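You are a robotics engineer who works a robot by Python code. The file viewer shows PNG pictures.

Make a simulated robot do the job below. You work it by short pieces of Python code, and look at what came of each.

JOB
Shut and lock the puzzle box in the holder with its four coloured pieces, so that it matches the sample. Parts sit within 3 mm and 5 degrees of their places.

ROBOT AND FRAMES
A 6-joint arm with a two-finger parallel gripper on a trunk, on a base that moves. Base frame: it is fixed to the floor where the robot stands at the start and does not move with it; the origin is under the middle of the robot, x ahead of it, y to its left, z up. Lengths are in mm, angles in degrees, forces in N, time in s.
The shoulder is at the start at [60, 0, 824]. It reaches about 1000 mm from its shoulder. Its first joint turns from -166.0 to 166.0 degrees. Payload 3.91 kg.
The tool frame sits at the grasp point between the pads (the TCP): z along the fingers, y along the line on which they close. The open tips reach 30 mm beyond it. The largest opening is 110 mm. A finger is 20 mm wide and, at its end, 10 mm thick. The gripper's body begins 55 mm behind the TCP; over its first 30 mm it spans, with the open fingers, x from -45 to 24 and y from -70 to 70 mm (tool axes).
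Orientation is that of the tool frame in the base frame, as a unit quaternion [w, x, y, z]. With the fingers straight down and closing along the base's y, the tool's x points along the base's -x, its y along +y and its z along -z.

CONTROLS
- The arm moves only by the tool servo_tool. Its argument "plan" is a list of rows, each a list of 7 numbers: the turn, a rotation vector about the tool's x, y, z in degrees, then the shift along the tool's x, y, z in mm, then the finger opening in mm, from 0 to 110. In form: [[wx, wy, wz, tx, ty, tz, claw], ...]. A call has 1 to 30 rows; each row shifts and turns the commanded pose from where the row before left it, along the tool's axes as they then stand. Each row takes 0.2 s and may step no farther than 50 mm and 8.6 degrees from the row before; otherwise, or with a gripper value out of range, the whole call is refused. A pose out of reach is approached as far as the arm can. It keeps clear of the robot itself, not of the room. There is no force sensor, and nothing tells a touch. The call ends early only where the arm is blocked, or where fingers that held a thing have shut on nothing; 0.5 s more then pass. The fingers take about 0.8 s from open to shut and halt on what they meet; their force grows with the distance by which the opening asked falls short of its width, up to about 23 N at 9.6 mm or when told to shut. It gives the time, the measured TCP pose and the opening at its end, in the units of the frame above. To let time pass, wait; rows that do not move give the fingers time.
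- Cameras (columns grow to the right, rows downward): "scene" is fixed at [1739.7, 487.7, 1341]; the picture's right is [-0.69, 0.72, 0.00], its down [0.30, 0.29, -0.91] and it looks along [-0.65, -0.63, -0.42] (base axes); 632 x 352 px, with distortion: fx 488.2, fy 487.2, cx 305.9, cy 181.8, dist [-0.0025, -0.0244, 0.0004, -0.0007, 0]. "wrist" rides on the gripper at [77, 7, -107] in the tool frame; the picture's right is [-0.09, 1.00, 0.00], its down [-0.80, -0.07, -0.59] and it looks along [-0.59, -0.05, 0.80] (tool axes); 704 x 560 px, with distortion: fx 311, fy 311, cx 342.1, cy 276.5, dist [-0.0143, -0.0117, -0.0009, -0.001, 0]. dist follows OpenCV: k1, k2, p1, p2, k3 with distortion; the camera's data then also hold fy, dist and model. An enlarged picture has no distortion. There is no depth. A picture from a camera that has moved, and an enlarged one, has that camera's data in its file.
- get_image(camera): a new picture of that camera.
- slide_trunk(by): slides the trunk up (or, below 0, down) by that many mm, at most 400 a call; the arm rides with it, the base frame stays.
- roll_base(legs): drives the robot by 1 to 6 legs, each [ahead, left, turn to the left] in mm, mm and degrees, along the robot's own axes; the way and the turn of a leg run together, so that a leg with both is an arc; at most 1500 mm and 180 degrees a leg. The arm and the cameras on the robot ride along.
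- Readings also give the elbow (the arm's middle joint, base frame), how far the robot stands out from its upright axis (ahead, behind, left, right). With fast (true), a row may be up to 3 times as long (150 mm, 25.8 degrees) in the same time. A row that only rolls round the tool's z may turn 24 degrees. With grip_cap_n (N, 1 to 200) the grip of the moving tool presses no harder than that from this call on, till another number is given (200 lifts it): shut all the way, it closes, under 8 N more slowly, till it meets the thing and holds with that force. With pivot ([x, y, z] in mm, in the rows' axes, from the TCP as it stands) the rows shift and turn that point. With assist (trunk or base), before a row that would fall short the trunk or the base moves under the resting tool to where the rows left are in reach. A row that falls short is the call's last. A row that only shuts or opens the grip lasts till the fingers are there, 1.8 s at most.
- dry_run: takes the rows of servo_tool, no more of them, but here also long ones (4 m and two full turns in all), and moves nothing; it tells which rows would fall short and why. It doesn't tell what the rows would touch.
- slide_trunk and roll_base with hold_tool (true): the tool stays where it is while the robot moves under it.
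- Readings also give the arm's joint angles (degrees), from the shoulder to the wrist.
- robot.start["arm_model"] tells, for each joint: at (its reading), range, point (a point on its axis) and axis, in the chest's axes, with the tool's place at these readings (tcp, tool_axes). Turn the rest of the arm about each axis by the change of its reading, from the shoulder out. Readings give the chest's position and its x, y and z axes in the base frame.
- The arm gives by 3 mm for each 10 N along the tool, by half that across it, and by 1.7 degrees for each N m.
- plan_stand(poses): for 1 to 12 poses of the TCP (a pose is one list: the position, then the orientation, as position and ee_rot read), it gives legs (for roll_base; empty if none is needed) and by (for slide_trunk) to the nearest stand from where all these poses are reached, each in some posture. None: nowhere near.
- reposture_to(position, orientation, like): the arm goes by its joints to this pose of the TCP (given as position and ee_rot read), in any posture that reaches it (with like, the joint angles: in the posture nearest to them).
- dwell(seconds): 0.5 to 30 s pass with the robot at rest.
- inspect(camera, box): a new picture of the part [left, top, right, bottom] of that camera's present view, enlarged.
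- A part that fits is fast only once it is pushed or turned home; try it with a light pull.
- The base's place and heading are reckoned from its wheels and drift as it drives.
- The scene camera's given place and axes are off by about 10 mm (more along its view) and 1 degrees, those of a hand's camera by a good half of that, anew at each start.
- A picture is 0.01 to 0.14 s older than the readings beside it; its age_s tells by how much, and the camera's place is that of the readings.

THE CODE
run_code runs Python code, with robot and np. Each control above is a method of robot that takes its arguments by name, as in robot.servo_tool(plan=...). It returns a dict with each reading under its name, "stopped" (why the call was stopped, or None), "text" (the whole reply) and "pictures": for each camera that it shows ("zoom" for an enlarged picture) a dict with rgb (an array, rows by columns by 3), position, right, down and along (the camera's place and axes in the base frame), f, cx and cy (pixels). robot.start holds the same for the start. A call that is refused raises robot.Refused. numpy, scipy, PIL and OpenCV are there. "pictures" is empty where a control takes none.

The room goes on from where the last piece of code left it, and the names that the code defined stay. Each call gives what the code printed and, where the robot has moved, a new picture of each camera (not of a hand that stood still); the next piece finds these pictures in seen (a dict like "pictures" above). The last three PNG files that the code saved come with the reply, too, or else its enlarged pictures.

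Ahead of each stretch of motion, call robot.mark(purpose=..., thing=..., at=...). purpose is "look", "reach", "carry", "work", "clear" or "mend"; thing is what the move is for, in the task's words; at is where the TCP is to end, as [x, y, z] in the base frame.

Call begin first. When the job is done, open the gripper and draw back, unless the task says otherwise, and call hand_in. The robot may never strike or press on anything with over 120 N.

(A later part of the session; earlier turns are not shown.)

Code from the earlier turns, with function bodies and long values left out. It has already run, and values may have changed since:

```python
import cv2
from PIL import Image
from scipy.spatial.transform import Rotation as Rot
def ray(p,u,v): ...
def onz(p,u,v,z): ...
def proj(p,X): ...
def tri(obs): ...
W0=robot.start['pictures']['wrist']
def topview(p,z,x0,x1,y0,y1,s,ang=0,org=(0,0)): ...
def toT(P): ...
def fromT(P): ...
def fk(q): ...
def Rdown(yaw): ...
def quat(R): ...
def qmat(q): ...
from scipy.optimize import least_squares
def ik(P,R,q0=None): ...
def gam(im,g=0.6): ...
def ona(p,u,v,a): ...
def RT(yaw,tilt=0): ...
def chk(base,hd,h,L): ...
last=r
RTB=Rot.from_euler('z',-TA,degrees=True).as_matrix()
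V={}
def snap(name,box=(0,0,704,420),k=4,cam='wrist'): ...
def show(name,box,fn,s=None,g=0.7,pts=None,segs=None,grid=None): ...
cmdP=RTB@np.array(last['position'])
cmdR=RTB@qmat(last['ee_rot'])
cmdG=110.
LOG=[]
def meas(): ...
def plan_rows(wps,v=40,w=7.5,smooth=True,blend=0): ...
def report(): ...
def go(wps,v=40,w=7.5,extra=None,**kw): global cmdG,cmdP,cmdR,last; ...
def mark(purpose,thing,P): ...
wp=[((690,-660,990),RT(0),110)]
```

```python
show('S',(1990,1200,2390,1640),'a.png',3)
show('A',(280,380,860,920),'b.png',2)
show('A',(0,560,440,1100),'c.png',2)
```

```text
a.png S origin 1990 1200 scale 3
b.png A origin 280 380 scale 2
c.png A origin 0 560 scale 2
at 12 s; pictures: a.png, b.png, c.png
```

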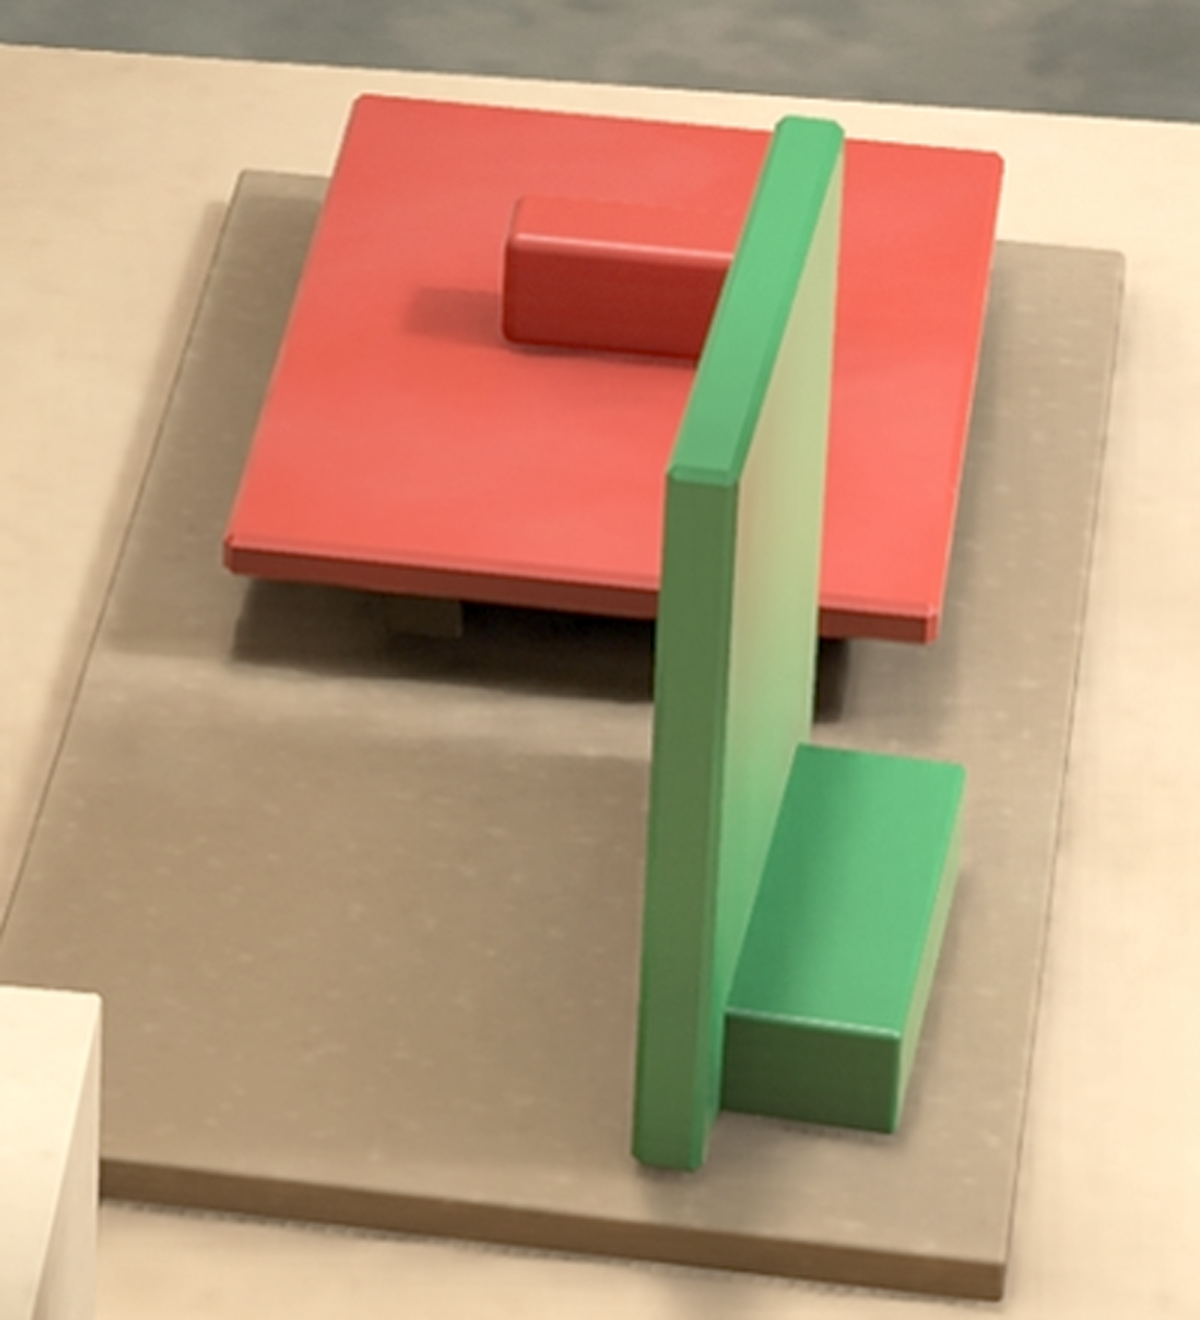

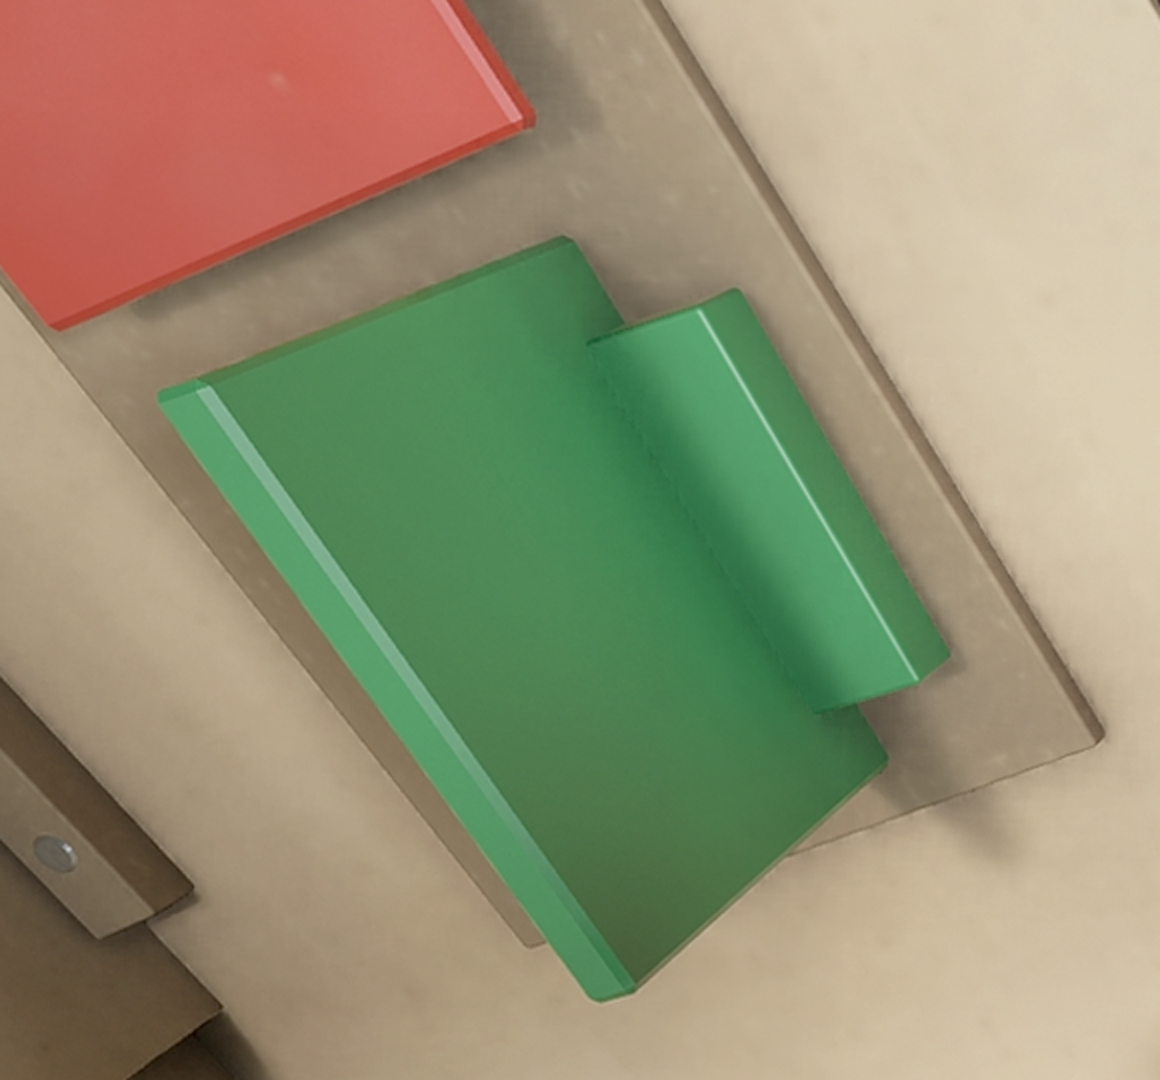

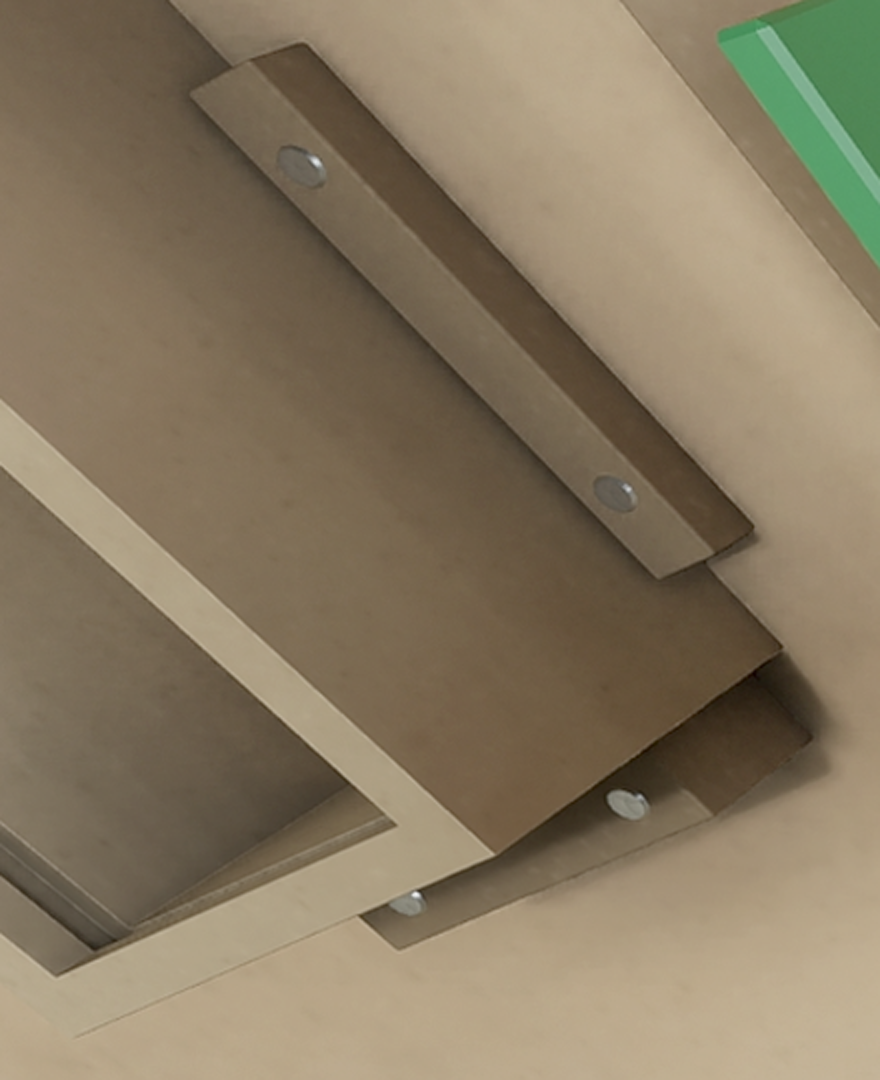

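```python
PAR=dict(zt=770,bx=715,by=-785,byaw=0,W=48,w=38,L=160,Li=150,H=76,gz0=58,gz1=66,gw=42,s0=32,s1=42,sw=42,fl=8,hx0=8,hx1=26,hz0=25,hz1=40,kx0=9,kx1=25,kz0=26,kz1=38,
 lx=720,ly=-605,lz=795,lyaw=-3,ll=55,lw=41,lt=6,lc=1.2,gx=835,gy=-590,gyaw=-3,gl=41,gt=4,gh=95,gc=1.2,fx=28,fy=26,fz=14,tt=6,tx=770,ty=-605,tyaw=-3,tl=120,tw=55,
 f1x=710,f1y=-810,f2x=710,f2y=-760,l1x=770,l1y=-730,l2x=830,l2y=-730,r1x=885,r1y=-760,scz=782,scz2=782,r1z=800,fw=10,ftip=30,fg=0)
PRI={'ftip':(30,.7),'fg':(0,.3)}
for i in range(3):
    PAR[f'hp{i}']=0;PRI[f'hp{i}']=(0,5);PAR[f'hr{i}']=0;PRI[f'hr{i}']=(0,.6)
    PAR[f'sp{i}']=0;PRI[f'sp{i}']=(0,20);PAR[f'sr{i}']=0;PRI[f'sr{i}']=(0,1.5)
PAR['wf']=1;PRI['wf']=(1,.002);PAR['sf']=1;PRI['sf']=(1,.003)
def orth(M):
    U,_,Vt=np.linalg.svd(M);return U@Vt
def camR(p): return orth(np.stack([p['right'],p['down'],p['along']],1))
RCT=orth(sum(V[n]['R'].T@camR(V[n]) for n in 'AB')+qmat(robot.start['ee_rot']).T@camR(W0))
PCT=np.mean([V[n]['R'].T@(V[n]['position']-V[n]['tcp']) for n in 'AB'],0);print(RCT,PCT)
def addview(n,sp=.3,sr=.05):
    for i in range(3):
        PAR[f'{n}_p{i}']=0;PRI[f'{n}_p{i}']=(0,sp);PAR[f'{n}_r{i}']=0;PRI[f'{n}_r{i}']=(0,sr)
addview('A');addview('B')
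def rv(d): return cv2.Rodrigues(np.radians(np.array(d,float)))[0]
def g3(Q,k): return np.array([Q[k+'0'],Q[k+'1'],Q[k+'2']])
def toolpose(n,Q=None):
    Q=Q or PAR;p=V[n]
    if 'Rt' not in p: p['Rt']=camR(p)@RCT.T
    return p['tcp']+g3(Q,n+'_p'),rv(g3(Q,n+'_r'))@p['Rt']
def cam(n,Q=None):
    Q=Q or PAR;p=V[n]
    if p['cam']=='scene':
        if 'Rc' not in p: p['Rc']=camR(p)
        R=rv(g3(Q,'sr'))@p['Rc'];o=p['position']+g3(Q,'sp');f=p['f']*Q['sf']
    else:
        P,Rt=toolpose(n,Q);R=Rt@rv(g3(Q,'hr'))@RCT;o=P+Rt@(PCT+g3(Q,'hp'));f=p['f']*Q['wf']
    return dict(position=o,right=R[:,0],down=R[:,1],along=R[:,2],f=f,cx=p['cx'],cy=p['cy'])
import math
def fr(x0,y0,z0,yaw):
    c,s=math.cos(math.radians(yaw)),math.sin(math.radians(yaw))
    return lambda x,y,z:(x0+c*x-s*y,y0+s*x+c*y,z0+z)
EXTRA=[]
def env(Q):
    E=dict(Q)
    E['BOX']=fr(Q['bx'],Q['by'],Q['zt'],Q['byaw']);E['LID']=fr(Q['lx'],Q['ly'],Q['lz'],Q['lyaw'])
    E['GATE']=fr(Q['gx'],Q['gy'],Q['zt']+Q['tt'],Q['gyaw']);E['TRAY']=fr(Q['tx'],Q['ty'],Q['zt'],Q['tyaw']);E['PT']=lambda x,y,z:(x,y,z)
    tp={}
    def TOOL(n,x,y,z):
        if n not in tp: tp[n]=toolpose(n,Q)
        P,R=tp[n];return P+R@(x,y,z)
    E['TOOL']=TOOL
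    for fn in EXTRA: fn(E,Q)
    return E
OBS=[];EDG=[]
def add(n,crop,frame,txt,sig=1.0):
    l,t,s=crop
    for it in txt.replace('\n',';').split(';'):
        if not it.strip(): continue
        e,uv=it.split(':');x,y=[float(a) for a in uv.split(',')]
        ex=f'{frame}({e.strip()})' if '(' not in frame else f'{frame}{e.strip()})'
        OBS.append((n,ex,l+(x+.5)/s-.5,t+(y+.5)/s-.5,sig))
def solve(free=None,views=None,verbose=True,thr=2.5):
    import re
    ob=[o for o in OBS if views is None or o[0] in views];ed=[o for o in EDG if views is None or o[0] in views]
    ns=sorted({o[0] for o in ob+ed});G={}
    for n in ns:
        oo=[o for o in ob if o[0]==n];ee=[e for e in ed if e[0]==n]
        G[n]=(compile('['+','.join([o[1] for o in oo]+[x for e in ee for x in e[1:3]])+']','','eval'),np.array([o[2:4] for o in oo]).reshape(-1,2),np.array([o[4] for o in oo]),oo,ee,np.array([e[3] for e in ee]).reshape(-1,2,2),np.array([e[4] for e in ee]))
    keys=list(PAR) if free is None else list(free);pk=[k for k in keys if k in PRI]
    def res(x,det=False):
        Q=dict(PAR);Q.update(zip(keys,x));E=env(Q);out=[];D=[]
        for n,(code,uv,sg,oo,ee,ep,es) in G.items():
            U=proj(cam(n,Q),np.array(eval(code,E)));m=len(oo);d=U[:m]-uv;out.append((d/sg[:,None]).ravel())
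            if det: D+=[(n,o[1],dd) for o,dd in zip(oo,d)]
            if ee:
                a=U[m::2];b=U[m+1::2];t=(b-a)/np.linalg.norm(b-a,axis=1)[:,None];nn=np.stack([-t[:,1],t[:,0]],1)
                d=((ep-a[:,None])*nn[:,None]).sum(2);out.append((d/es[:,None]).ravel())
                if det: D+=[(n,e[1]+'-'+e[2],dd) for e,dd in zip(ee,d)]
        out.append([(Q[k]-PRI[k][0])/PRI[k][1] for k in pk]);out.append((x-x0)*1e-3)
        return D if det else np.concatenate(out)
    x0=np.array([PAR[k] for k in keys],float)
    s=least_squares(res,x0,loss='soft_l1',f_scale=1.5,x_scale='jac',max_nfev=40)
    PAR.update(zip(keys,[float(a) for a in s.x]))
    global SD,COV,KEYS
    COV=np.linalg.pinv(s.jac.T@s.jac);KEYS=keys;SD=dict(zip(keys,np.sqrt(np.diag(COV))))
    D=res(s.x,True)
    if verbose:
        for n in ns: print(n,'rms',round(float(np.sqrt(np.mean([d**2 for m,e,d in D if m==n]))),2),end='; ')
        print()
        for n,e,d in D:
            if np.abs(d).max()>thr: print('  ',n,e,d)
def pp(keys=None):
    print(', '.join(f"{k}={PAR[k]:.{4 if k in('wf','sf') else 2}f}±{SD.get(k,0):.2f}" for k in (keys.split() if keys else PAR)))
add('B',(490,620,3),'BOX','''0,-W,H:77,568;0,-w,H:214,556;0,-W,0:565,206;0,-w,fl:638,227;0,-w,gz0:324,472;0,-gw,gz0:269,475;0,-w,gz1:268,513;0,-gw,gz1:214,516
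s0,-w,H:388,915;s0,-sw,H:338,919;s1,-sw,H:395,1028;s1,-w,H:445,1025;s1,-w,gz1:490,973;s1,-w,gz0:538,926;s1,-sw,gz0:489,929;s0,-w,gz0:485,820;s1,-w,fl:803,639;s1,-sw,fl:760,642;s0,-w,fl:765,545
kx0,-w,kz0:592,415;kx0,-w,kz1:534,464;kx1,-w,kz0:664,592;kx1,-w,kz1:613,643''',.7)
add('B',(490,620,3),'PT','f1x,f1y,scz2:741,122')
add('B',(860,620,3),'BOX','''0,w,H:270,464;0,W,H:412,453;0,W,0:624,108;0,w,fl:487,147;0,w,gz0:328,381;0,gw,gz0:385,376;0,w,gz1:300,420;s0,w,H:377,833;s0,sw,H:433,830;s1,sw,H:461,941;s1,w,H:411,946
hx0,W,hz0:596,302;hx0,W,hz1:558,371;hx1,W,hz0:642,507;hx1,W,hz1:608,579''',.7)
add('B',(860,620,3),'PT','f2x,f2y,scz2:313,64;l1x,l1y,scz:859,932')
add('B',(860,900,2.5),'BOX','L,W,H:727,1102;Li,w,H:622,1046;L,W,0:806,680');add('B',(860,900,2.5),'PT','l2x,l2y,scz:809,515')
add('S',(1440,1120,3),'BOX','''0,-W,H:498,66;0,-w,H:569,71;0,w,H:1179,110;0,W,H:1252,115;L,-W,H:157,688;L,W,H:1019,753;Li,-w,H:262,652;Li,w,H:950,702;s0,-sw,H:492,162;s0,-w,H:520,164;s0,w,H:1141,205;s0,sw,H:1171,206;s1,w,H:1128,236
s0,-w,gz0:525,268;s0,-w,fl:540,620;0,-w,fl:589,526;0,W,0:1256,630;hx0,W,hz1:1243,404;hx1,W,hz0:1224,555;kx0,-w,kz1:563,379''',.7)
add('S',(1440,1120,3),'PT','f1x,f1y,scz2:690,500;l1x,l1y,scz:1226,816;l2x,l2y,scz:1145,1072;r1x,r1y,r1z:821,1117')
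add('A',(0,560,2),'BOX','L,W,H:495,856;Li,w,H:398,825;Li,-w,H:57,976;L,-W,H:75,1037;L,W,0:783,649',.7)
add('A',(0,560,2),'PT','l1x,l1y,scz:299,167;l2x,l2y,scz:613,494;r1x,r1y,r1z:626,805')
add('B',(1340,290,2),'LID','-ll+lc,-lw+lc,0:221,208;-ll+lc,lw-lc,0:1056,181;ll-lc,-lw+lc,0:211,1258;ll-lc,lw-lc,0:861,1241;-ll,-lw+lc,-lt+lc:219,189;-ll,lw-lc,-lt+lc:1050,164;ll-lc,-lw,-lc:201,1251')
add('A',(280,380,2),'LID','ll-lc,lw-lc,0:514,123;ll-lc,-lw+lc,0:50,323')
add('S',(1990,1200,3),'LID','-ll+lc,-lw+lc,0:363,95;-ll+lc,lw-lc,0:996,152;ll-lc,-lw+lc,0:236,535;ll-lc,lw-lc,0:929,603;ll,-lw+lc,-lc:233,548;ll,-lw+lc,-lt+lc:233,571;ll,lw-lc,-lc:926,616;ll,lw-lc,-lt+lc:926,641')
add('B',(1600,840,2),'GATE','-gl+gc,-gt+gc,gh:312,574;-gl+gc,gt-gc,gh:362,573;-gl,-gt+gc,gh-gc:313,561;-gl,gt-gc,gh-gc:361,560;-gl,-gt+gc,gc:157,179;-gl,gt-gc,gc:192,179;-fx,fy,fz:345,313;-fx,fy,0:321,265;gl-gc,-gt,gc:56,655')
add('A',(280,380,2),'GATE','-gl+gc,-gt+gc,gh:160,401;-gl+gc,gt-gc,gh:197,389;gl-gc,gt-gc,gh:622,991;gl-gc,-gt+gc,gh:590,997;-gl+gc,gt,gc:574,243;gl-gc,gt,gc:887,757;-fx,fy,fz:699,308;fx,fy,fz:918,682;-fx,fy,0:739,288;fx,fy,0:951,657;-fx,gt,fz:587,342;fx,gt,fz:816,713')
add('S',(1990,1200,3),'GATE','-gl+gc,-gt+gc,gh:788,117;-gl+gc,gt-gc,gh:833,120;gl-gc,-gt+gc,gh:678,466;gl-gc,gt-gc,gh:727,471;gl,-gt+gc,gc:645,1165;gl,gt-gc,gc:693,1168;fx,fy,fz:898,1033;-fx,fy,fz:965,765;fx,fy,0:895,1134;fx,gt,fz:725,1013;-fx,gt,fz:800,744')
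add('B',(1340,290,2),'TRAY','-tl,-tw,tt:47,79;-tl,tw,tt:1186,45',1.5);add('B',(300,0,.75),'TRAY','tl,-tw,tt:815,893',2)
add('S',(1990,1200,3),'TRAY','-tl,-tw,tt:241,170;-tl,tw,tt:1126,253;tl,tw,tt:1004,1264;tl,tw,0:1002,1301',1.5);add('A',(280,380,2),'TRAY','tl,tw,tt:1094,745;tl,-tw,tt:528,947',1.5)
add('B',(860,900,2.5),"TOOL('B',",'fw,-55.1-fg,ftip:223,125;-fw,-55.1-fg,ftip:332,445',2.5)
add('B',(1600,840,2),"TOOL('B',",'fw,55.1+fg,ftip:556,59;-fw,55.1+fg,ftip:510,340',2.5)
solve();pp()
```

```text
[[-0.09 -0.8  -0.59]
 [ 1.   -0.07 -0.05]
 [ 0.   -0.59  0.8 ]] [  77.53    6.93 -107.64]
A rms 1.08; B rms 4.3; S rms 1.08; 
   A BOX(L,-W,H) [-2.73  1.23]
   B LID(-ll,lw-lc,-lt+lc) [-2.56 -0.26]
   B TRAY(tl,-tw,tt) [-0.36  4.42]
   B TOOL('B',fw,-55.1-fg,ftip) [-35.55  -1.05]
   B TOOL('B',-fw,-55.1-fg,ftip) [-34.04  -0.63]
   S TRAY(-tl,-tw,tt) [ 0.18 -3.32]
   S TRAY(tl,tw,0) [-0.12  4.32]
zt=772.47±5.28, bx=707.24±4.63, by=-788.28±2.28, byaw=-0.61±0.24, W=49.78±0.31, w=40.12±0.25, L=164.95±1.00, Li=154.95±0.94, H=74.97±0.52, gz0=59.86±0.44, gz1=67.43±0.49, gw=44.23±0.29, s0=27.37±0.19, s1=36.39±0.23, sw=43.89±0.28, fl=7.67±0.29, hx0=8.26±0.17, hx1=25.06±0.23, hz0=23.43±0.49, hz1=37.55±0.42, kx0=9.40±0.14, kx1=24.38±0.20, kz0=25.02±0.37, kz1=34.93±0.39, lx=718.83±4.02, ly=-604.37±1.62, lz=797.14±5.24, lyaw=-3.73±0.24, ll=60.91±0.39, lw=43.39±0.30, lt=5.51±0.40, lc=1.21±0.14, gx=836.99±3.53, gy=-588.65±1.88, gyaw=-6.49±0.27, gl=43.43±0.29, gt=3.97±0.14, gh=90.03±0.57, gc=1.26±0.13, fx=29.54±0.21, fy=23.62±0.20, fz=13.40±0.26, tt=7.01±0.43, tx=768.27±3.84, ty=-607.50±1.76, tyaw=-3.64±0.25, tl=119.26±0.73, tw=59.39±0.40, f1x=699.24±4.76, f1y=-816.20±2.42, f2x=699.83±4.58, f2y=-760.48±2.16, l1x=778.10±4.18, l1y=-731.46±2.24, l2x=837.88±3.96, l2y=-731.95±2.42, r1x=881.31±3.92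, r1y=-762.30±2.69, scz=785.48±5.25, scz2=780.83±5.28, r1z=803.49±5.26, fw=9.03±0.36, ftip=25.39±5.25, fg=-1.00±1.08, hp0=-2.25±2.66, hr0=-0.02±0.08, sp0=0.50±6.09, sr0=-0.25±0.08, hp1=-2.47±1.51, hr1=-0.05±0.08, sp1=5.69±5.24, sr1=0.18±0.08, hp2=6.24±5.29, hr2=0.29±0.23, sp2=0.41±6.37, sr2=-0.22±0.24, wf=1.0143±0.00, sf=0.9941±0.01, A_p0=0.53±0.58, A_r0=0.08±0.07, A_p1=1.25±1.43, A_r1=-0.03±0.05, A_p2=-1.16±0.88, A_r2=0.00±0.04, B_p0=4.43±2.48, B_r0=0.00±0.05, B_p1=-0.41±0.47, B_r1=-0.03±0.05, B_p2=-0.33±0.40, B_r2=-0.03±0.05
at 12 s; pictures: none, as the robot has not moved
```

```python
def solve(free=None,views=None,verbose=True,thr=2.5):
    ob=[o for o in OBS if views is None or o[0] in views];ed=[o for o in EDG if views is None or o[0] in views]
    ns=sorted({o[0] for o in ob+ed});G={}
    for n in ns:
        oo=[o for o in ob if o[0]==n];ee=[e for e in ed if e[0]==n]
        G[n]=(compile('['+','.join([o[1] for o in oo]+[x for e in ee for x in e[1:3]])+']','','eval'),np.array([o[2:4] for o in oo]).reshape(-1,2),np.array([o[4] for o in oo]),oo,ee,np.array([e[3] for e in ee]).reshape(-1,2,2),np.array([e[4] for e in ee]))
    keys=list(PAR) if free is None else list(free);pk=[k for k in keys if k in PRI]
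    rob=lambda r:r*np.sqrt(2/(np.sqrt(1+(r/2)**2)+1))
    def res(x,det=False):
        Q=dict(PAR);Q.update(zip(keys,x));E=env(Q);out=[];D=[]
        for n,(code,uv,sg,oo,ee,ep,es) in G.items():
            U=proj(cam(n,Q),np.array(eval(code,E)));m=len(oo);d=U[:m]-uv;out.append(rob((d/sg[:,None]).ravel()))
            if det: D+=[(n,o[1],dd) for o,dd in zip(oo,d)]
            if ee:
                a=U[m::2];b=U[m+1::2];t=(b-a)/np.linalg.norm(b-a,axis=1)[:,None];nn=np.stack([-t[:,1],t[:,0]],1)
                d=((ep-a[:,None])*nn[:,None]).sum(2);out.append(rob((d/es[:,None]).ravel()))
                if det: D+=[(n,e[1]+'-'+e[2],dd) for e,dd in zip(ee,d)]
        out.append([(Q[k]-PRI[k][0])/PRI[k][1] for k in pk]);out.append((x-x0)*1e-3)
        out.append([eval(e,E)/s for e,s in CON])
        return D if det else np.concatenate(out)
    x0=np.array([PAR[k] for k in keys],float)
    s=least_squares(res,x0,x_scale='jac',max_nfev=40)
    PAR.update(zip(keys,[float(a) for a in s.x]))
    global SD,COV,KEYS
    COV=np.linalg.pinv(s.jac.T@s.jac);KEYS=keys;SD=dict(zip(keys,np.sqrt(np.diag(COV))))
    D=res(s.x,True)
    if verbose:
        for n in ns: print(n,'rms',round(float(np.sqrt(np.mean([d**2 for m,e,d in D if m==n]))),2),end='; ')
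        print('cost',round(s.cost,1))
        for n,e,d in D:
            if np.abs(d).max()>thr: print('  ',n,e,d)
CON=[]
addview('A',1,.12);addview('B',.7,.1)
PRI['wf']=(1,.01);PRI['sf']=(1,.01)
solve();pp()
PRI['wf']=(1,.0005);PRI['sf']=(1,.0005)
solve();pp()
print(last['text'])
```

```text
A rms 0.6; B rms 0.56; S rms 0.58; cost 52.2
   B TRAY(tl,-tw,tt) [-0.99  3.09]
zt=778.55±1.61, bx=697.18±0.94, by=-789.91±1.00, byaw=-0.84±0.15, W=49.68±0.18, w=40.10±0.14, L=165.63±0.56, Li=155.66±0.54, H=74.37±0.31, gz0=59.40±0.28, gz1=66.89±0.32, gw=44.11±0.18, s0=27.33±0.12, s1=36.33±0.14, sw=43.91±0.17, fl=7.69±0.24, hx0=8.27±0.14, hx1=25.03±0.17, hz0=23.06±0.33, hz1=37.04±0.32, kx0=9.36±0.13, kx1=24.28±0.16, kz0=24.85±0.30, kz1=34.71±0.28, lx=710.00±0.79, ly=-606.16±0.66, lz=801.68±1.54, lyaw=-3.88±0.15, ll=61.05±0.24, lw=43.43±0.19, lt=5.42±0.33, lc=1.18±0.13, gx=828.69±0.90, gy=-590.51±0.66, gyaw=-6.82±0.18, gl=43.42±0.18, gt=3.86±0.12, gh=89.65±0.35, gc=1.17±0.11, fx=29.65±0.14, fy=23.55±0.15, fz=13.32±0.22, tt=5.32±0.29, tx=759.67±0.84, ty=-609.62±0.68, tyaw=-3.86±0.16, tl=119.66±0.42, tw=59.52±0.25, f1x=689.05±1.01, f1y=-817.81±1.11, f2x=689.82±0.94, f2y=-762.06±0.97, l1x=768.66±0.94, l1y=-733.62±0.88, l2x=828.60±1.01, l2y=-734.44±0.91, r1x=871.90±1.13, r1y=-764.78±1.03, scz=790.61±1.58, scz2=786.88±1.64, r1z=808.73±1.58, fw=9.60±0.18, ftip=29.90±0.69, fg=0.06±0.30, hp0=1.70±0.56, hr0=0.02±0.09, sp0=1.83±6.36, sr0=-0.66±0.06, hp1=-4.16±0.39, hr1=-0.25±0.09, sp1=6.12±2.74, sr1=0.52±0.06, hp2=5.43±1.09, hr2=0.50±0.14, sp2=2.45±3.49, sr2=-0.37±0.15, wf=1.0004±0.00, sf=1.0018±0.01, A_p0=-0.24±0.87, A_r0=0.03±0.09, A_p1=0.53±0.94, A_r1=0.10±0.09, A_p2=-1.25±0.75, A_r2=-0.02±0.08, B_p0=0.12±0.66, B_r0=0.01±0.08, B_p1=-0.27±0.68, B_r1=-0.08±0.08, B_p2=0.61±0.62, B_r2=-0.02±0.08
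A rms 0.6; B rms 0.55; S rms 0.59; cost 52.2
   B TRAY(tl,-tw,tt) [-1.02  3.04]
zt=778.55±1.60, bx=697.17±0.93, by=-789.93±0.99, byaw=-0.84±0.15, W=49.69±0.17, w=40.11±0.14, L=165.65±0.56, Li=155.68±0.53, H=74.38±0.31, gz0=59.41±0.28, gz1=66.89±0.32, gw=44.12±0.18, s0=27.33±0.12, s1=36.33±0.14, sw=43.92±0.16, fl=7.69±0.23, hx0=8.27±0.14, hx1=25.03±0.17, hz0=23.05±0.33, hz1=37.04±0.32, kx0=9.36±0.13, kx1=24.28±0.16, kz0=24.85±0.30, kz1=34.71±0.28, lx=710.00±0.78, ly=-606.15±0.66, lz=801.67±1.53, lyaw=-3.88±0.15, ll=61.06±0.23, lw=43.44±0.19, lt=5.42±0.33, lc=1.18±0.13, gx=828.70±0.89, gy=-590.50±0.66, gyaw=-6.83±0.18, gl=43.42±0.18, gt=3.86±0.12, gh=89.65±0.34, gc=1.17±0.11, fx=29.66±0.14, fy=23.55±0.15, fz=13.32±0.22, tt=5.32±0.29, tx=759.67±0.83, ty=-609.62±0.67, tyaw=-3.86±0.16, tl=119.68±0.42, tw=59.52±0.25, f1x=689.04±1.00, f1y=-817.84±1.10, f2x=689.81±0.93, f2y=-762.08±0.97, l1x=768.67±0.93, l1y=-733.63±0.88, l2x=828.61±1.01, l2y=-734.45±0.90, r1x=871.91±1.12, r1y=-764.79±1.02, scz=790.60±1.57, scz2=786.87±1.62, r1z=808.73±1.57, fw=9.60±0.18, ftip=29.89±0.69, fg=0.06±0.30, hp0=1.68±0.54, hr0=0.02±0.09, sp0=0.33±3.43, sr0=-0.66±0.06, hp1=-4.17±0.38, hr1=-0.26±0.09, sp1=5.91±2.63, sr1=0.53±0.06, hp2=5.49±1.05, hr2=0.50±0.14, sp2=1.66±1.83, sr2=-0.37±0.15, wf=1.0000±0.00, sf=1.0000±0.00, A_p0=-0.24±0.87, A_r0=0.04±0.09, A_p1=0.54±0.94, A_r1=0.09±0.09, A_p2=-1.24±0.74, A_r2=-0.02±0.08, B_p0=0.12±0.66, B_r0=0.01±0.08, B_p1=-0.27±0.68, B_r1=-0.08±0.08, B_p2=0.61±0.62, B_r2=-0.02±0.08
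clock: 12.3
position: [943.8, -144.9, 988.6]
ee_rot: [-0.001, -0.301, 0.954, 0.0]
finger_gap: 110.2
joint angles: [19.4, 11.0, 0.0, 80.7, 0.0, 88.4, -34.8]
elbow: [584.5, -83.2, 1254.7]
joints allow a turn about the tool's z of: [200.0, -130.0]
trunk travel left (down, up): [-239.0, 301.0]
robot x, y, heading: [495.6, -101.7, 19.5]
stands out: [470.0, 280.0, 280.0, 280.0]
chest position: [495.5, -102.4, 824.3]
chest axes: [[0.9418, 0.3361, -0.0004], [-0.3361, 0.9418, 0.0004], [0.0005, -0.0003, 1.0]]
at 12 s; pictures: none, as the robot has not moved
```

```python
PAR.update(n0=0,n1=0,nx=7,ny=15,nh=15)
add('B',(1340,290,2),'LID','n0-nx,n1-ny,nh:468,775;n0-nx,n1+ny,nh:753,768;n0+nx,n1+ny,nh:738,888;n0+nx,n1-ny,nh:460,895;n0-nx,n1-ny,0:447,733;n0-nx,n1+ny,0:720,727',3)
add('S',(1990,1200,3),'LID','n0-nx,n1-ny,nh:517,195;n0+nx,n1-ny,nh:505,234;n0+nx,n1-ny,0:503,342',2)
add('A',(0,0,1),'LID','n0-nx,n1-ny,nh:138,252;n0+nx,n1-ny,nh:181,313;n0-nx,n1+ny,nh:230,207;n0+nx,n1+ny,0:310,265;n0-nx,n1+ny,0:272,205',3)
solve();pp('n0 n1 nx ny nh lx ly lz lyaw zt')
def cuboid(F,x0,x1,y0,y1,z0,z1):
    S=[]
    for y in (y0,y1):
        for z in (z0,z1): S.append((F(x0,y,z),F(x1,y,z)))
    for x in (x0,x1):
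        for z in (z0,z1): S.append((F(x,y0,z),F(x,y1,z)))
        for y in (y0,y1): S.append((F(x,y,z0),F(x,y,z1)))
    return S
def psegs(n,S): c=cam(n);return [proj(c,np.array(s)) for s in S]
E=env(PAR);globals()['_E']=E
S=eval('cuboid(LID,n0-nx,n0+nx,n1-ny,n1+ny,0,nh)+cuboid(LID,-ll,ll,-lw,lw,-lt,0)',dict(E,cuboid=cuboid))
show('B',(1340,290,1960,960),'a.png',1.5,segs=psegs('B',S))
show('S',(1280,1400,2100,2000),'b.png',1.6)
r=robot.inspect(camera='scene',box=[275,70,435,160]);Image.fromarray(gam(r['pictures']['zoom']['rgb'])).resize((1264,702),Image.BICUBIC).save('c.png')
```

```text
A rms 0.9; B rms 0.58; S rms 0.67; cost 55.7
   A LID(n0-nx,n1-ny,nh) [-2.54  2.72]
   A LID(n0+nx,n1+ny,0) [ 3.09 -1.24]
   B TRAY(tl,-tw,tt) [-1.02  3.04]
n0=-0.11±0.21, n1=-0.12±0.22, nx=6.57±0.19, ny=15.46±0.21, nh=15.40±0.43, lx=710.00±0.78, ly=-606.14±0.66, lz=801.72±1.53, lyaw=-3.88±0.15, zt=778.55±1.60
a.png B origin 1340 290 scale 1.5
b.png S origin 1280 1400 scale 1.6
at 12 s; pictures: a.png, b.png, c.png
```

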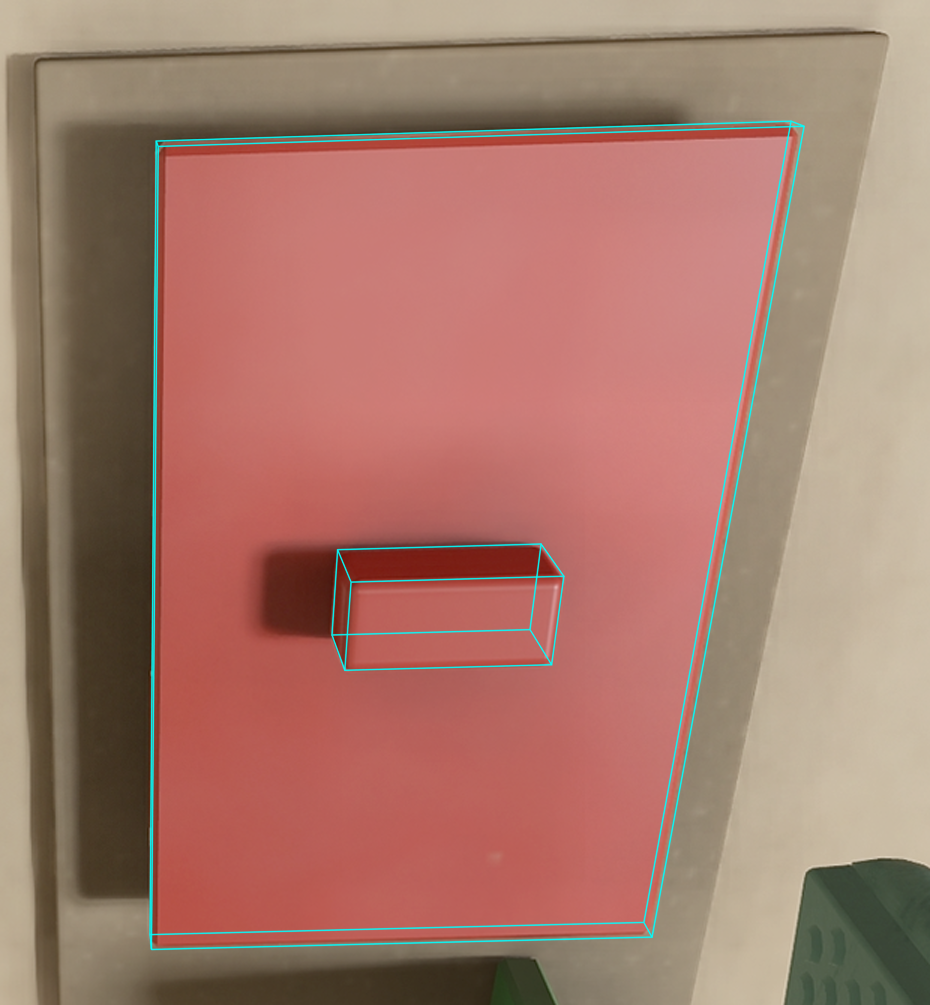

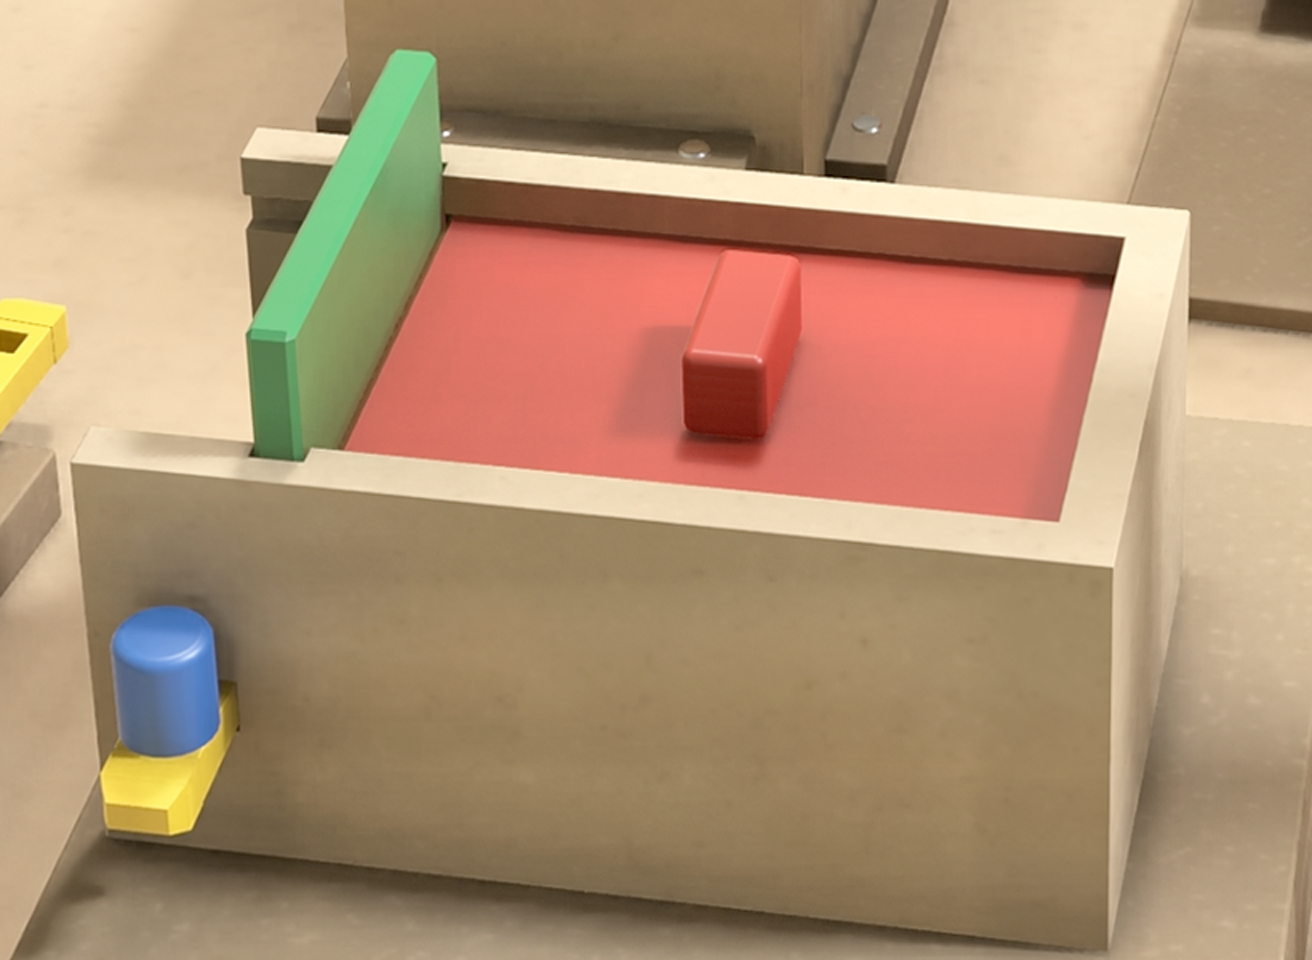

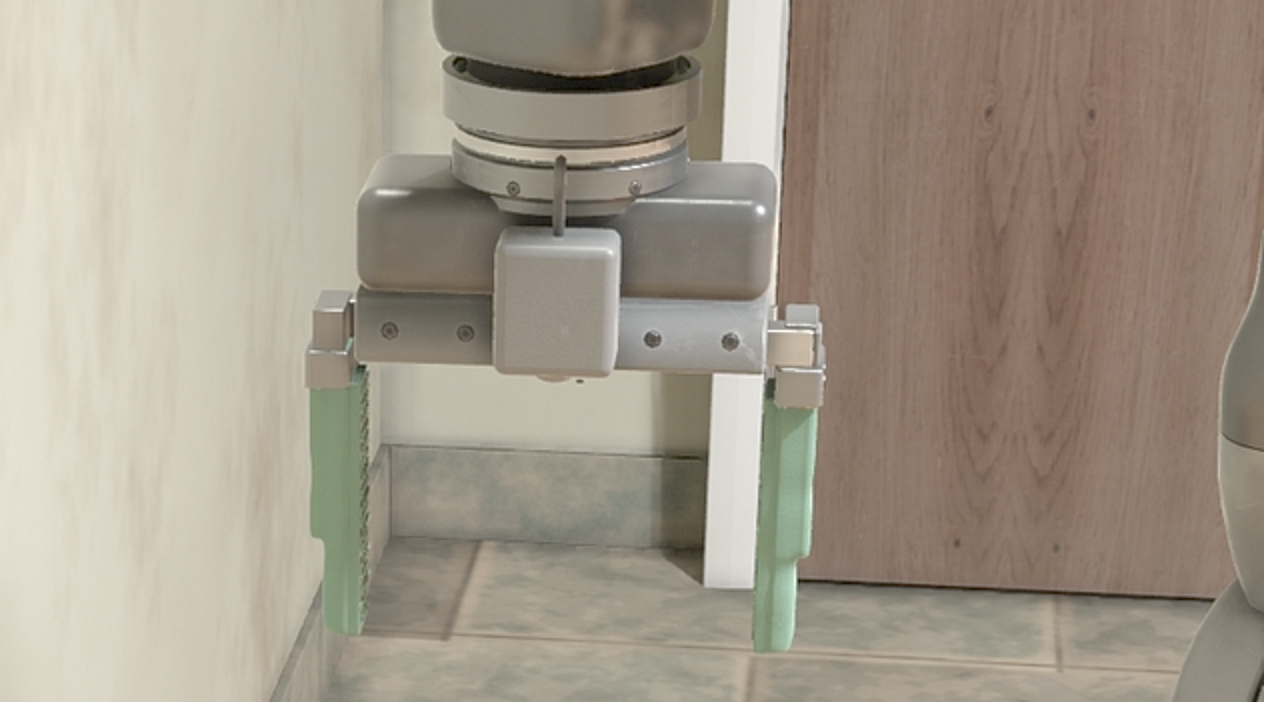

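```python
snap('SB',(305,110,410,168),k=6,cam='scene')
mark('reach','red lid',(710,-606,835))
go([((708,-610,900),RT(-3.9),50),((710,-606.1,862),None,None)],v=[35,25])
snap('C',(0,0,620,370));addview('C',.5,.08)
snap('SC',(320,170,425,228),k=6,cam='scene')
def model(expr): return eval(expr,dict(env(PAR),cuboid=cuboid))
LIDM='cuboid(LID,n0-nx,n0+nx,n1-ny,n1+ny,0,nh)+cuboid(LID,-ll,ll,-lw,lw,-lt,0)'
BOXM='cuboid(BOX,0,L,w,W,0,H)+cuboid(BOX,0,L,-W,-w,0,H)+cuboid(BOX,hx0,hx1,W,W,hz0,hz1)'
show('C',(0,0,2480,1480),'a.png',.6,segs=psegs('C',model(LIDM+'+'+BOXM)))
```

```text
t 13.9 meas [ 708.22 -605.77  860.9 ] meas-cmd [-1.78  0.33 -1.1 ] rot err [0. 0. 0.] gap 49.8 q [10.9, 14.4, 0.0, 98.6, 0.0, 67.1, -22.5] chest z 824.3  
a.png C origin 0 0 scale 0.6
at 14 s; pictures: scene, wrist, a.png
```

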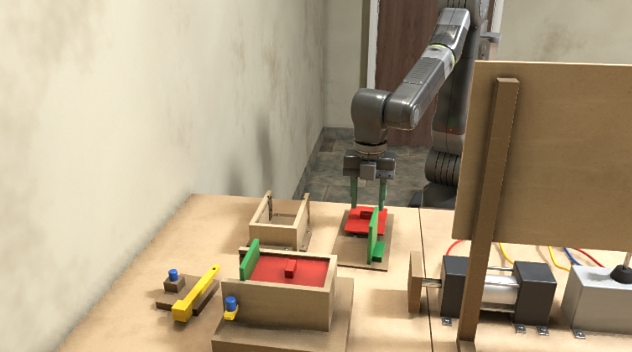

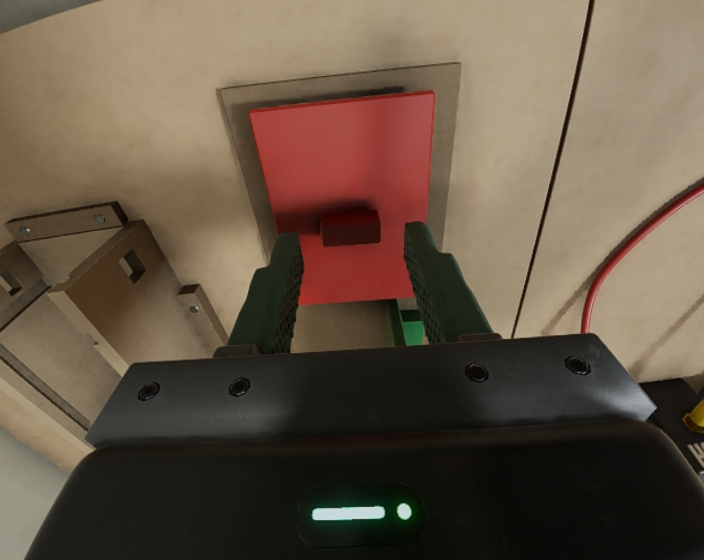

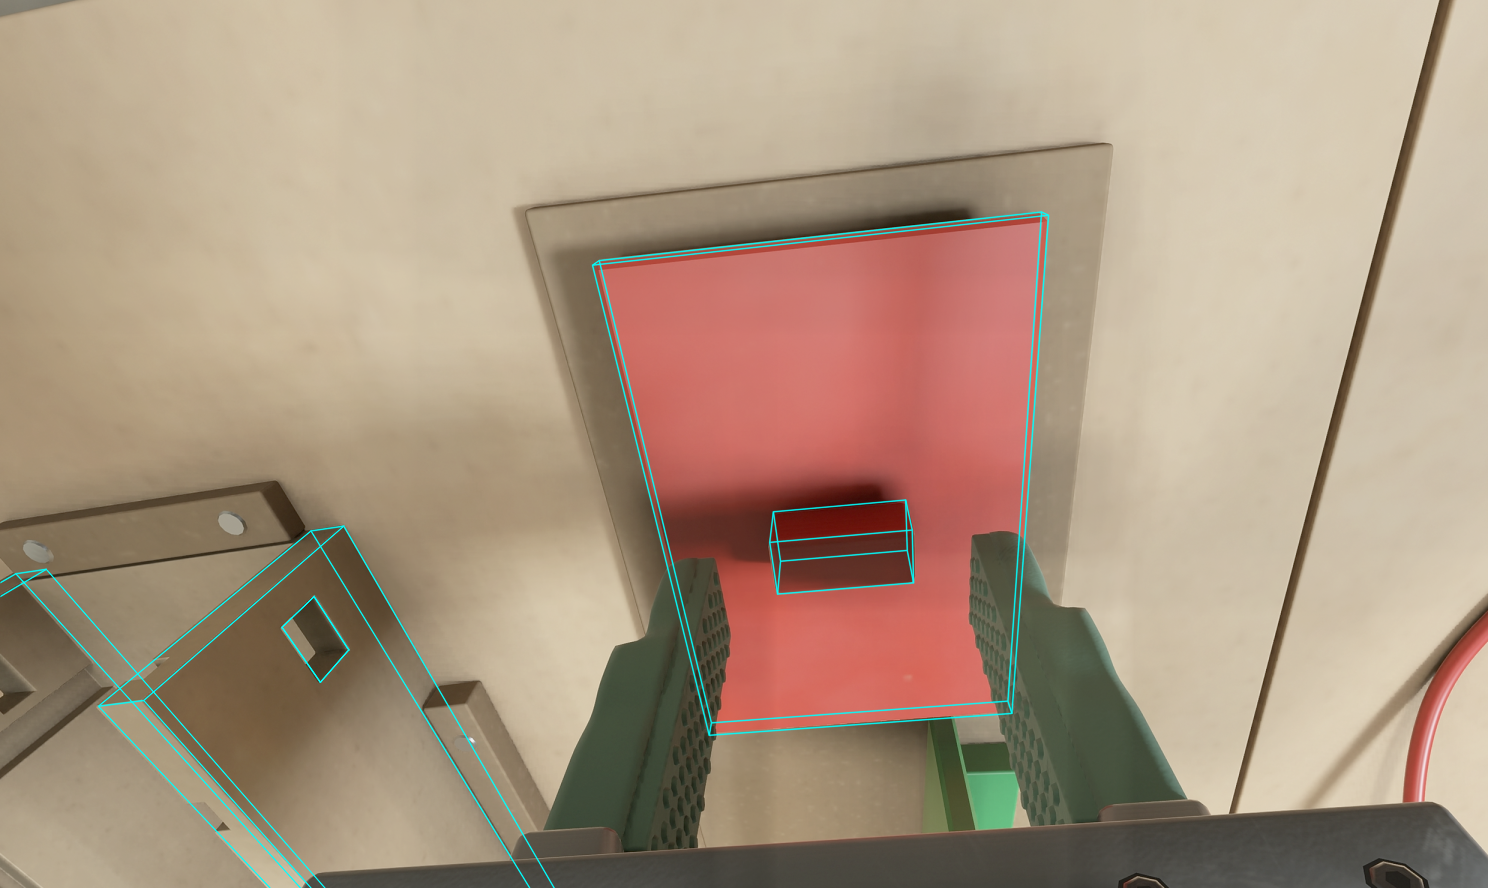

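```python
from scipy.ndimage import gaussian_filter1d
def edge(n,ea,eb,f0=.1,f1=.9,rng=6,sig=.6,addit=True,slope=2.5,quiet=False,off=0):
    E=env(PAR);A=np.array(eval(ea,E));B=np.array(eval(eb,E));c=cam(n)
    a,b=proj(c,[A+f0*(B-A),A+f1*(B-A)]);Ln=np.linalg.norm(b-a);t=(b-a)/Ln;nn=np.array([-t[1],t[0]])
    m=int(np.clip(Ln/1.5,8,120));s=np.linspace(0,1,m);o=np.arange(-rng-3,rng+3.01,.25)+off
    if 'fl' not in V[n]: V[n]['fl']=cv2.GaussianBlur(V[n]['rgb'],(0,0),.6)
    best=None
    for sl in np.arange(-slope,slope+.01,.25):
        oo=o[None,:]+sl*(2*s[:,None]-1)
        X=a[0]+s[:,None]*(b-a)[0]+oo*nn[0];Y=a[1]+s[:,None]*(b-a)[1]+oo*nn[1]
        pr=cv2.remap(V[n]['fl'],X.astype(np.float32),Y.astype(np.float32),cv2.INTER_LINEAR).astype(float)
        gr=gaussian_filter1d(gaussian_filter1d(pr,2.5,axis=1,order=1),3,axis=0)
        g=np.sqrt(np.linalg.norm(gr,axis=2)*4).mean(0)**2
        g[:12]=0;g[-12:]=0;i=int(np.argmax(g))
        if best is None or g[i]>best[0]: best=(g[i],o[i],sl)
    g,d,sl=best
    if not quiet: print(f'{n} {ea}-{eb} len {Ln:.0f} strength {g:.1f} off {d-sl:.2f},{d+sl:.2f}')
    if addit and g>1.0 and abs(d-off)<rng-.1: EDG.append((n,ea,eb,np.array([a+(d-sl)*nn,b+(d+sl)*nn]),sig))
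    return a+(d-sl)*nn,b+(d+sl)*nn
def edges(n,frame,txt,**kw):
    for it in txt.replace('\n',';').split(';'):
        if not it.strip(): continue
        ps=it.strip().split('|');fs=[float(x) for x in ps[2].split(',')] if len(ps)>2 else [.1,.9]
        pre=frame+'(' if '(' not in frame else frame
        edge(n,pre+ps[0]+')',pre+ps[1]+')',*fs,**kw)
def showedges(n,box,fn,s=None,extra=None):
    show(n,box,fn,s,segs=[e[3] for e in EDG if e[0]==n]+(extra or []),pts=[o[2:4] for o in OBS if o[0]==n])
edges('C','BOX','0,W,0|0,W,H|.1,.9;0,w,fl|0,w,gz0;0,W,H|L,W,H|.03,.35;0,w,H|0,W,H|.15,.85;hx0,W,hz0|hx1,W,hz0;hx0,W,hz1|hx1,W,hz1|.1,.6;hx0,W,hz0|hx0,W,hz1;0,W,0|L,W,0|.03,.28;s0,sw,H|s1,sw,H|.1,.6')
edges('C','LID','-ll+lc,-lw+lc,0|-ll+lc,lw-lc,0',rng=5)
edges('C','LID','-ll,-lw,-lc|ll,-lw,-lc|.05,.4;-ll,lw,-lc|ll,lw,-lc|.05,.5;ll,-lw,-lc|ll,lw,-lc|.1,.65')
edges('C','TRAY','-tl,-tw,tt|tl,-tw,tt|.05,.3',sig=2)
show('C',(1080,860,1780,1140),'a.png',2)
show('SC',(2040,1130,2400,1370),'b.png',4,segs=psegs('SC',model("cuboid(lambda x,y,z:TOOL('C',x,y,z),-10,10,25,35,0,30)+cuboid(lambda x,y,z:TOOL('C',x,y,z),-10,10,-35,-25,0,30)")))
show('SB',(1860,800,2320,960),'c.png',3,segs=psegs('SB',model("cuboid(lambda x,y,z:TOOL('B',x,y,z),-10,10,55,65,0,30)+cuboid(lambda x,y,z:TOOL('B',x,y,z),-10,10,-65,-55,0,30)")))
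```

```text
C BOX(0,W,0)-BOX(0,W,H) len 350 strength 10.4 off 1.75,2.75
C BOX(0,w,fl)-BOX(0,w,gz0) len 242 strength 26.6 off 3.00,3.00
C BOX(0,W,H)-BOX(L,W,H) len 375 strength 24.5 off 3.00,1.50
C BOX(0,w,H)-BOX(0,W,H) len 53 strength 26.6 off -1.50,-1.50
C BOX(hx0,W,hz0)-BOX(hx1,W,hz0) len 85 strength 15.6 off -3.50,-3.00
C BOX(hx0,W,hz1)-BOX(hx1,W,hz1) len 57 strength 35.4 off 3.50,3.50
C BOX(hx0,W,hz0)-BOX(hx0,W,hz1) len 59 strength 19.4 off 2.00,2.00
C BOX(0,W,0)-BOX(L,W,0) len 231 strength 18.9 off 1.50,0.50
C BOX(s0,sw,H)-BOX(s1,sw,H) len 32 strength 16.2 off 2.75,2.75
C LID(-ll+lc,-lw+lc,0)-LID(-ll+lc,lw-lc,0) len 592 strength 28.7 off -2.25,-1.75
C LID(-ll,-lw,-lc)-LID(ll,-lw,-lc) len 343 strength 21.2 off -5.00,-4.00
C LID(-ll,lw,-lc)-LID(ll,lw,-lc) len 438 strength 24.9 off -1.25,-0.75
C LID(ll,-lw,-lc)-LID(ll,lw,-lc) len 275 strength 37.3 off 1.75,1.75
C TRAY(-tl,-tw,tt)-TRAY(tl,-tw,tt) len 436 strength 22.3 off 2.00,2.00
a.png C origin 1080 860 scale 2
b.png SC origin 2040 1130 scale 4
c.png SB origin 1860 800 scale 3
at 14 s; pictures: a.png, b.png, c.png
```

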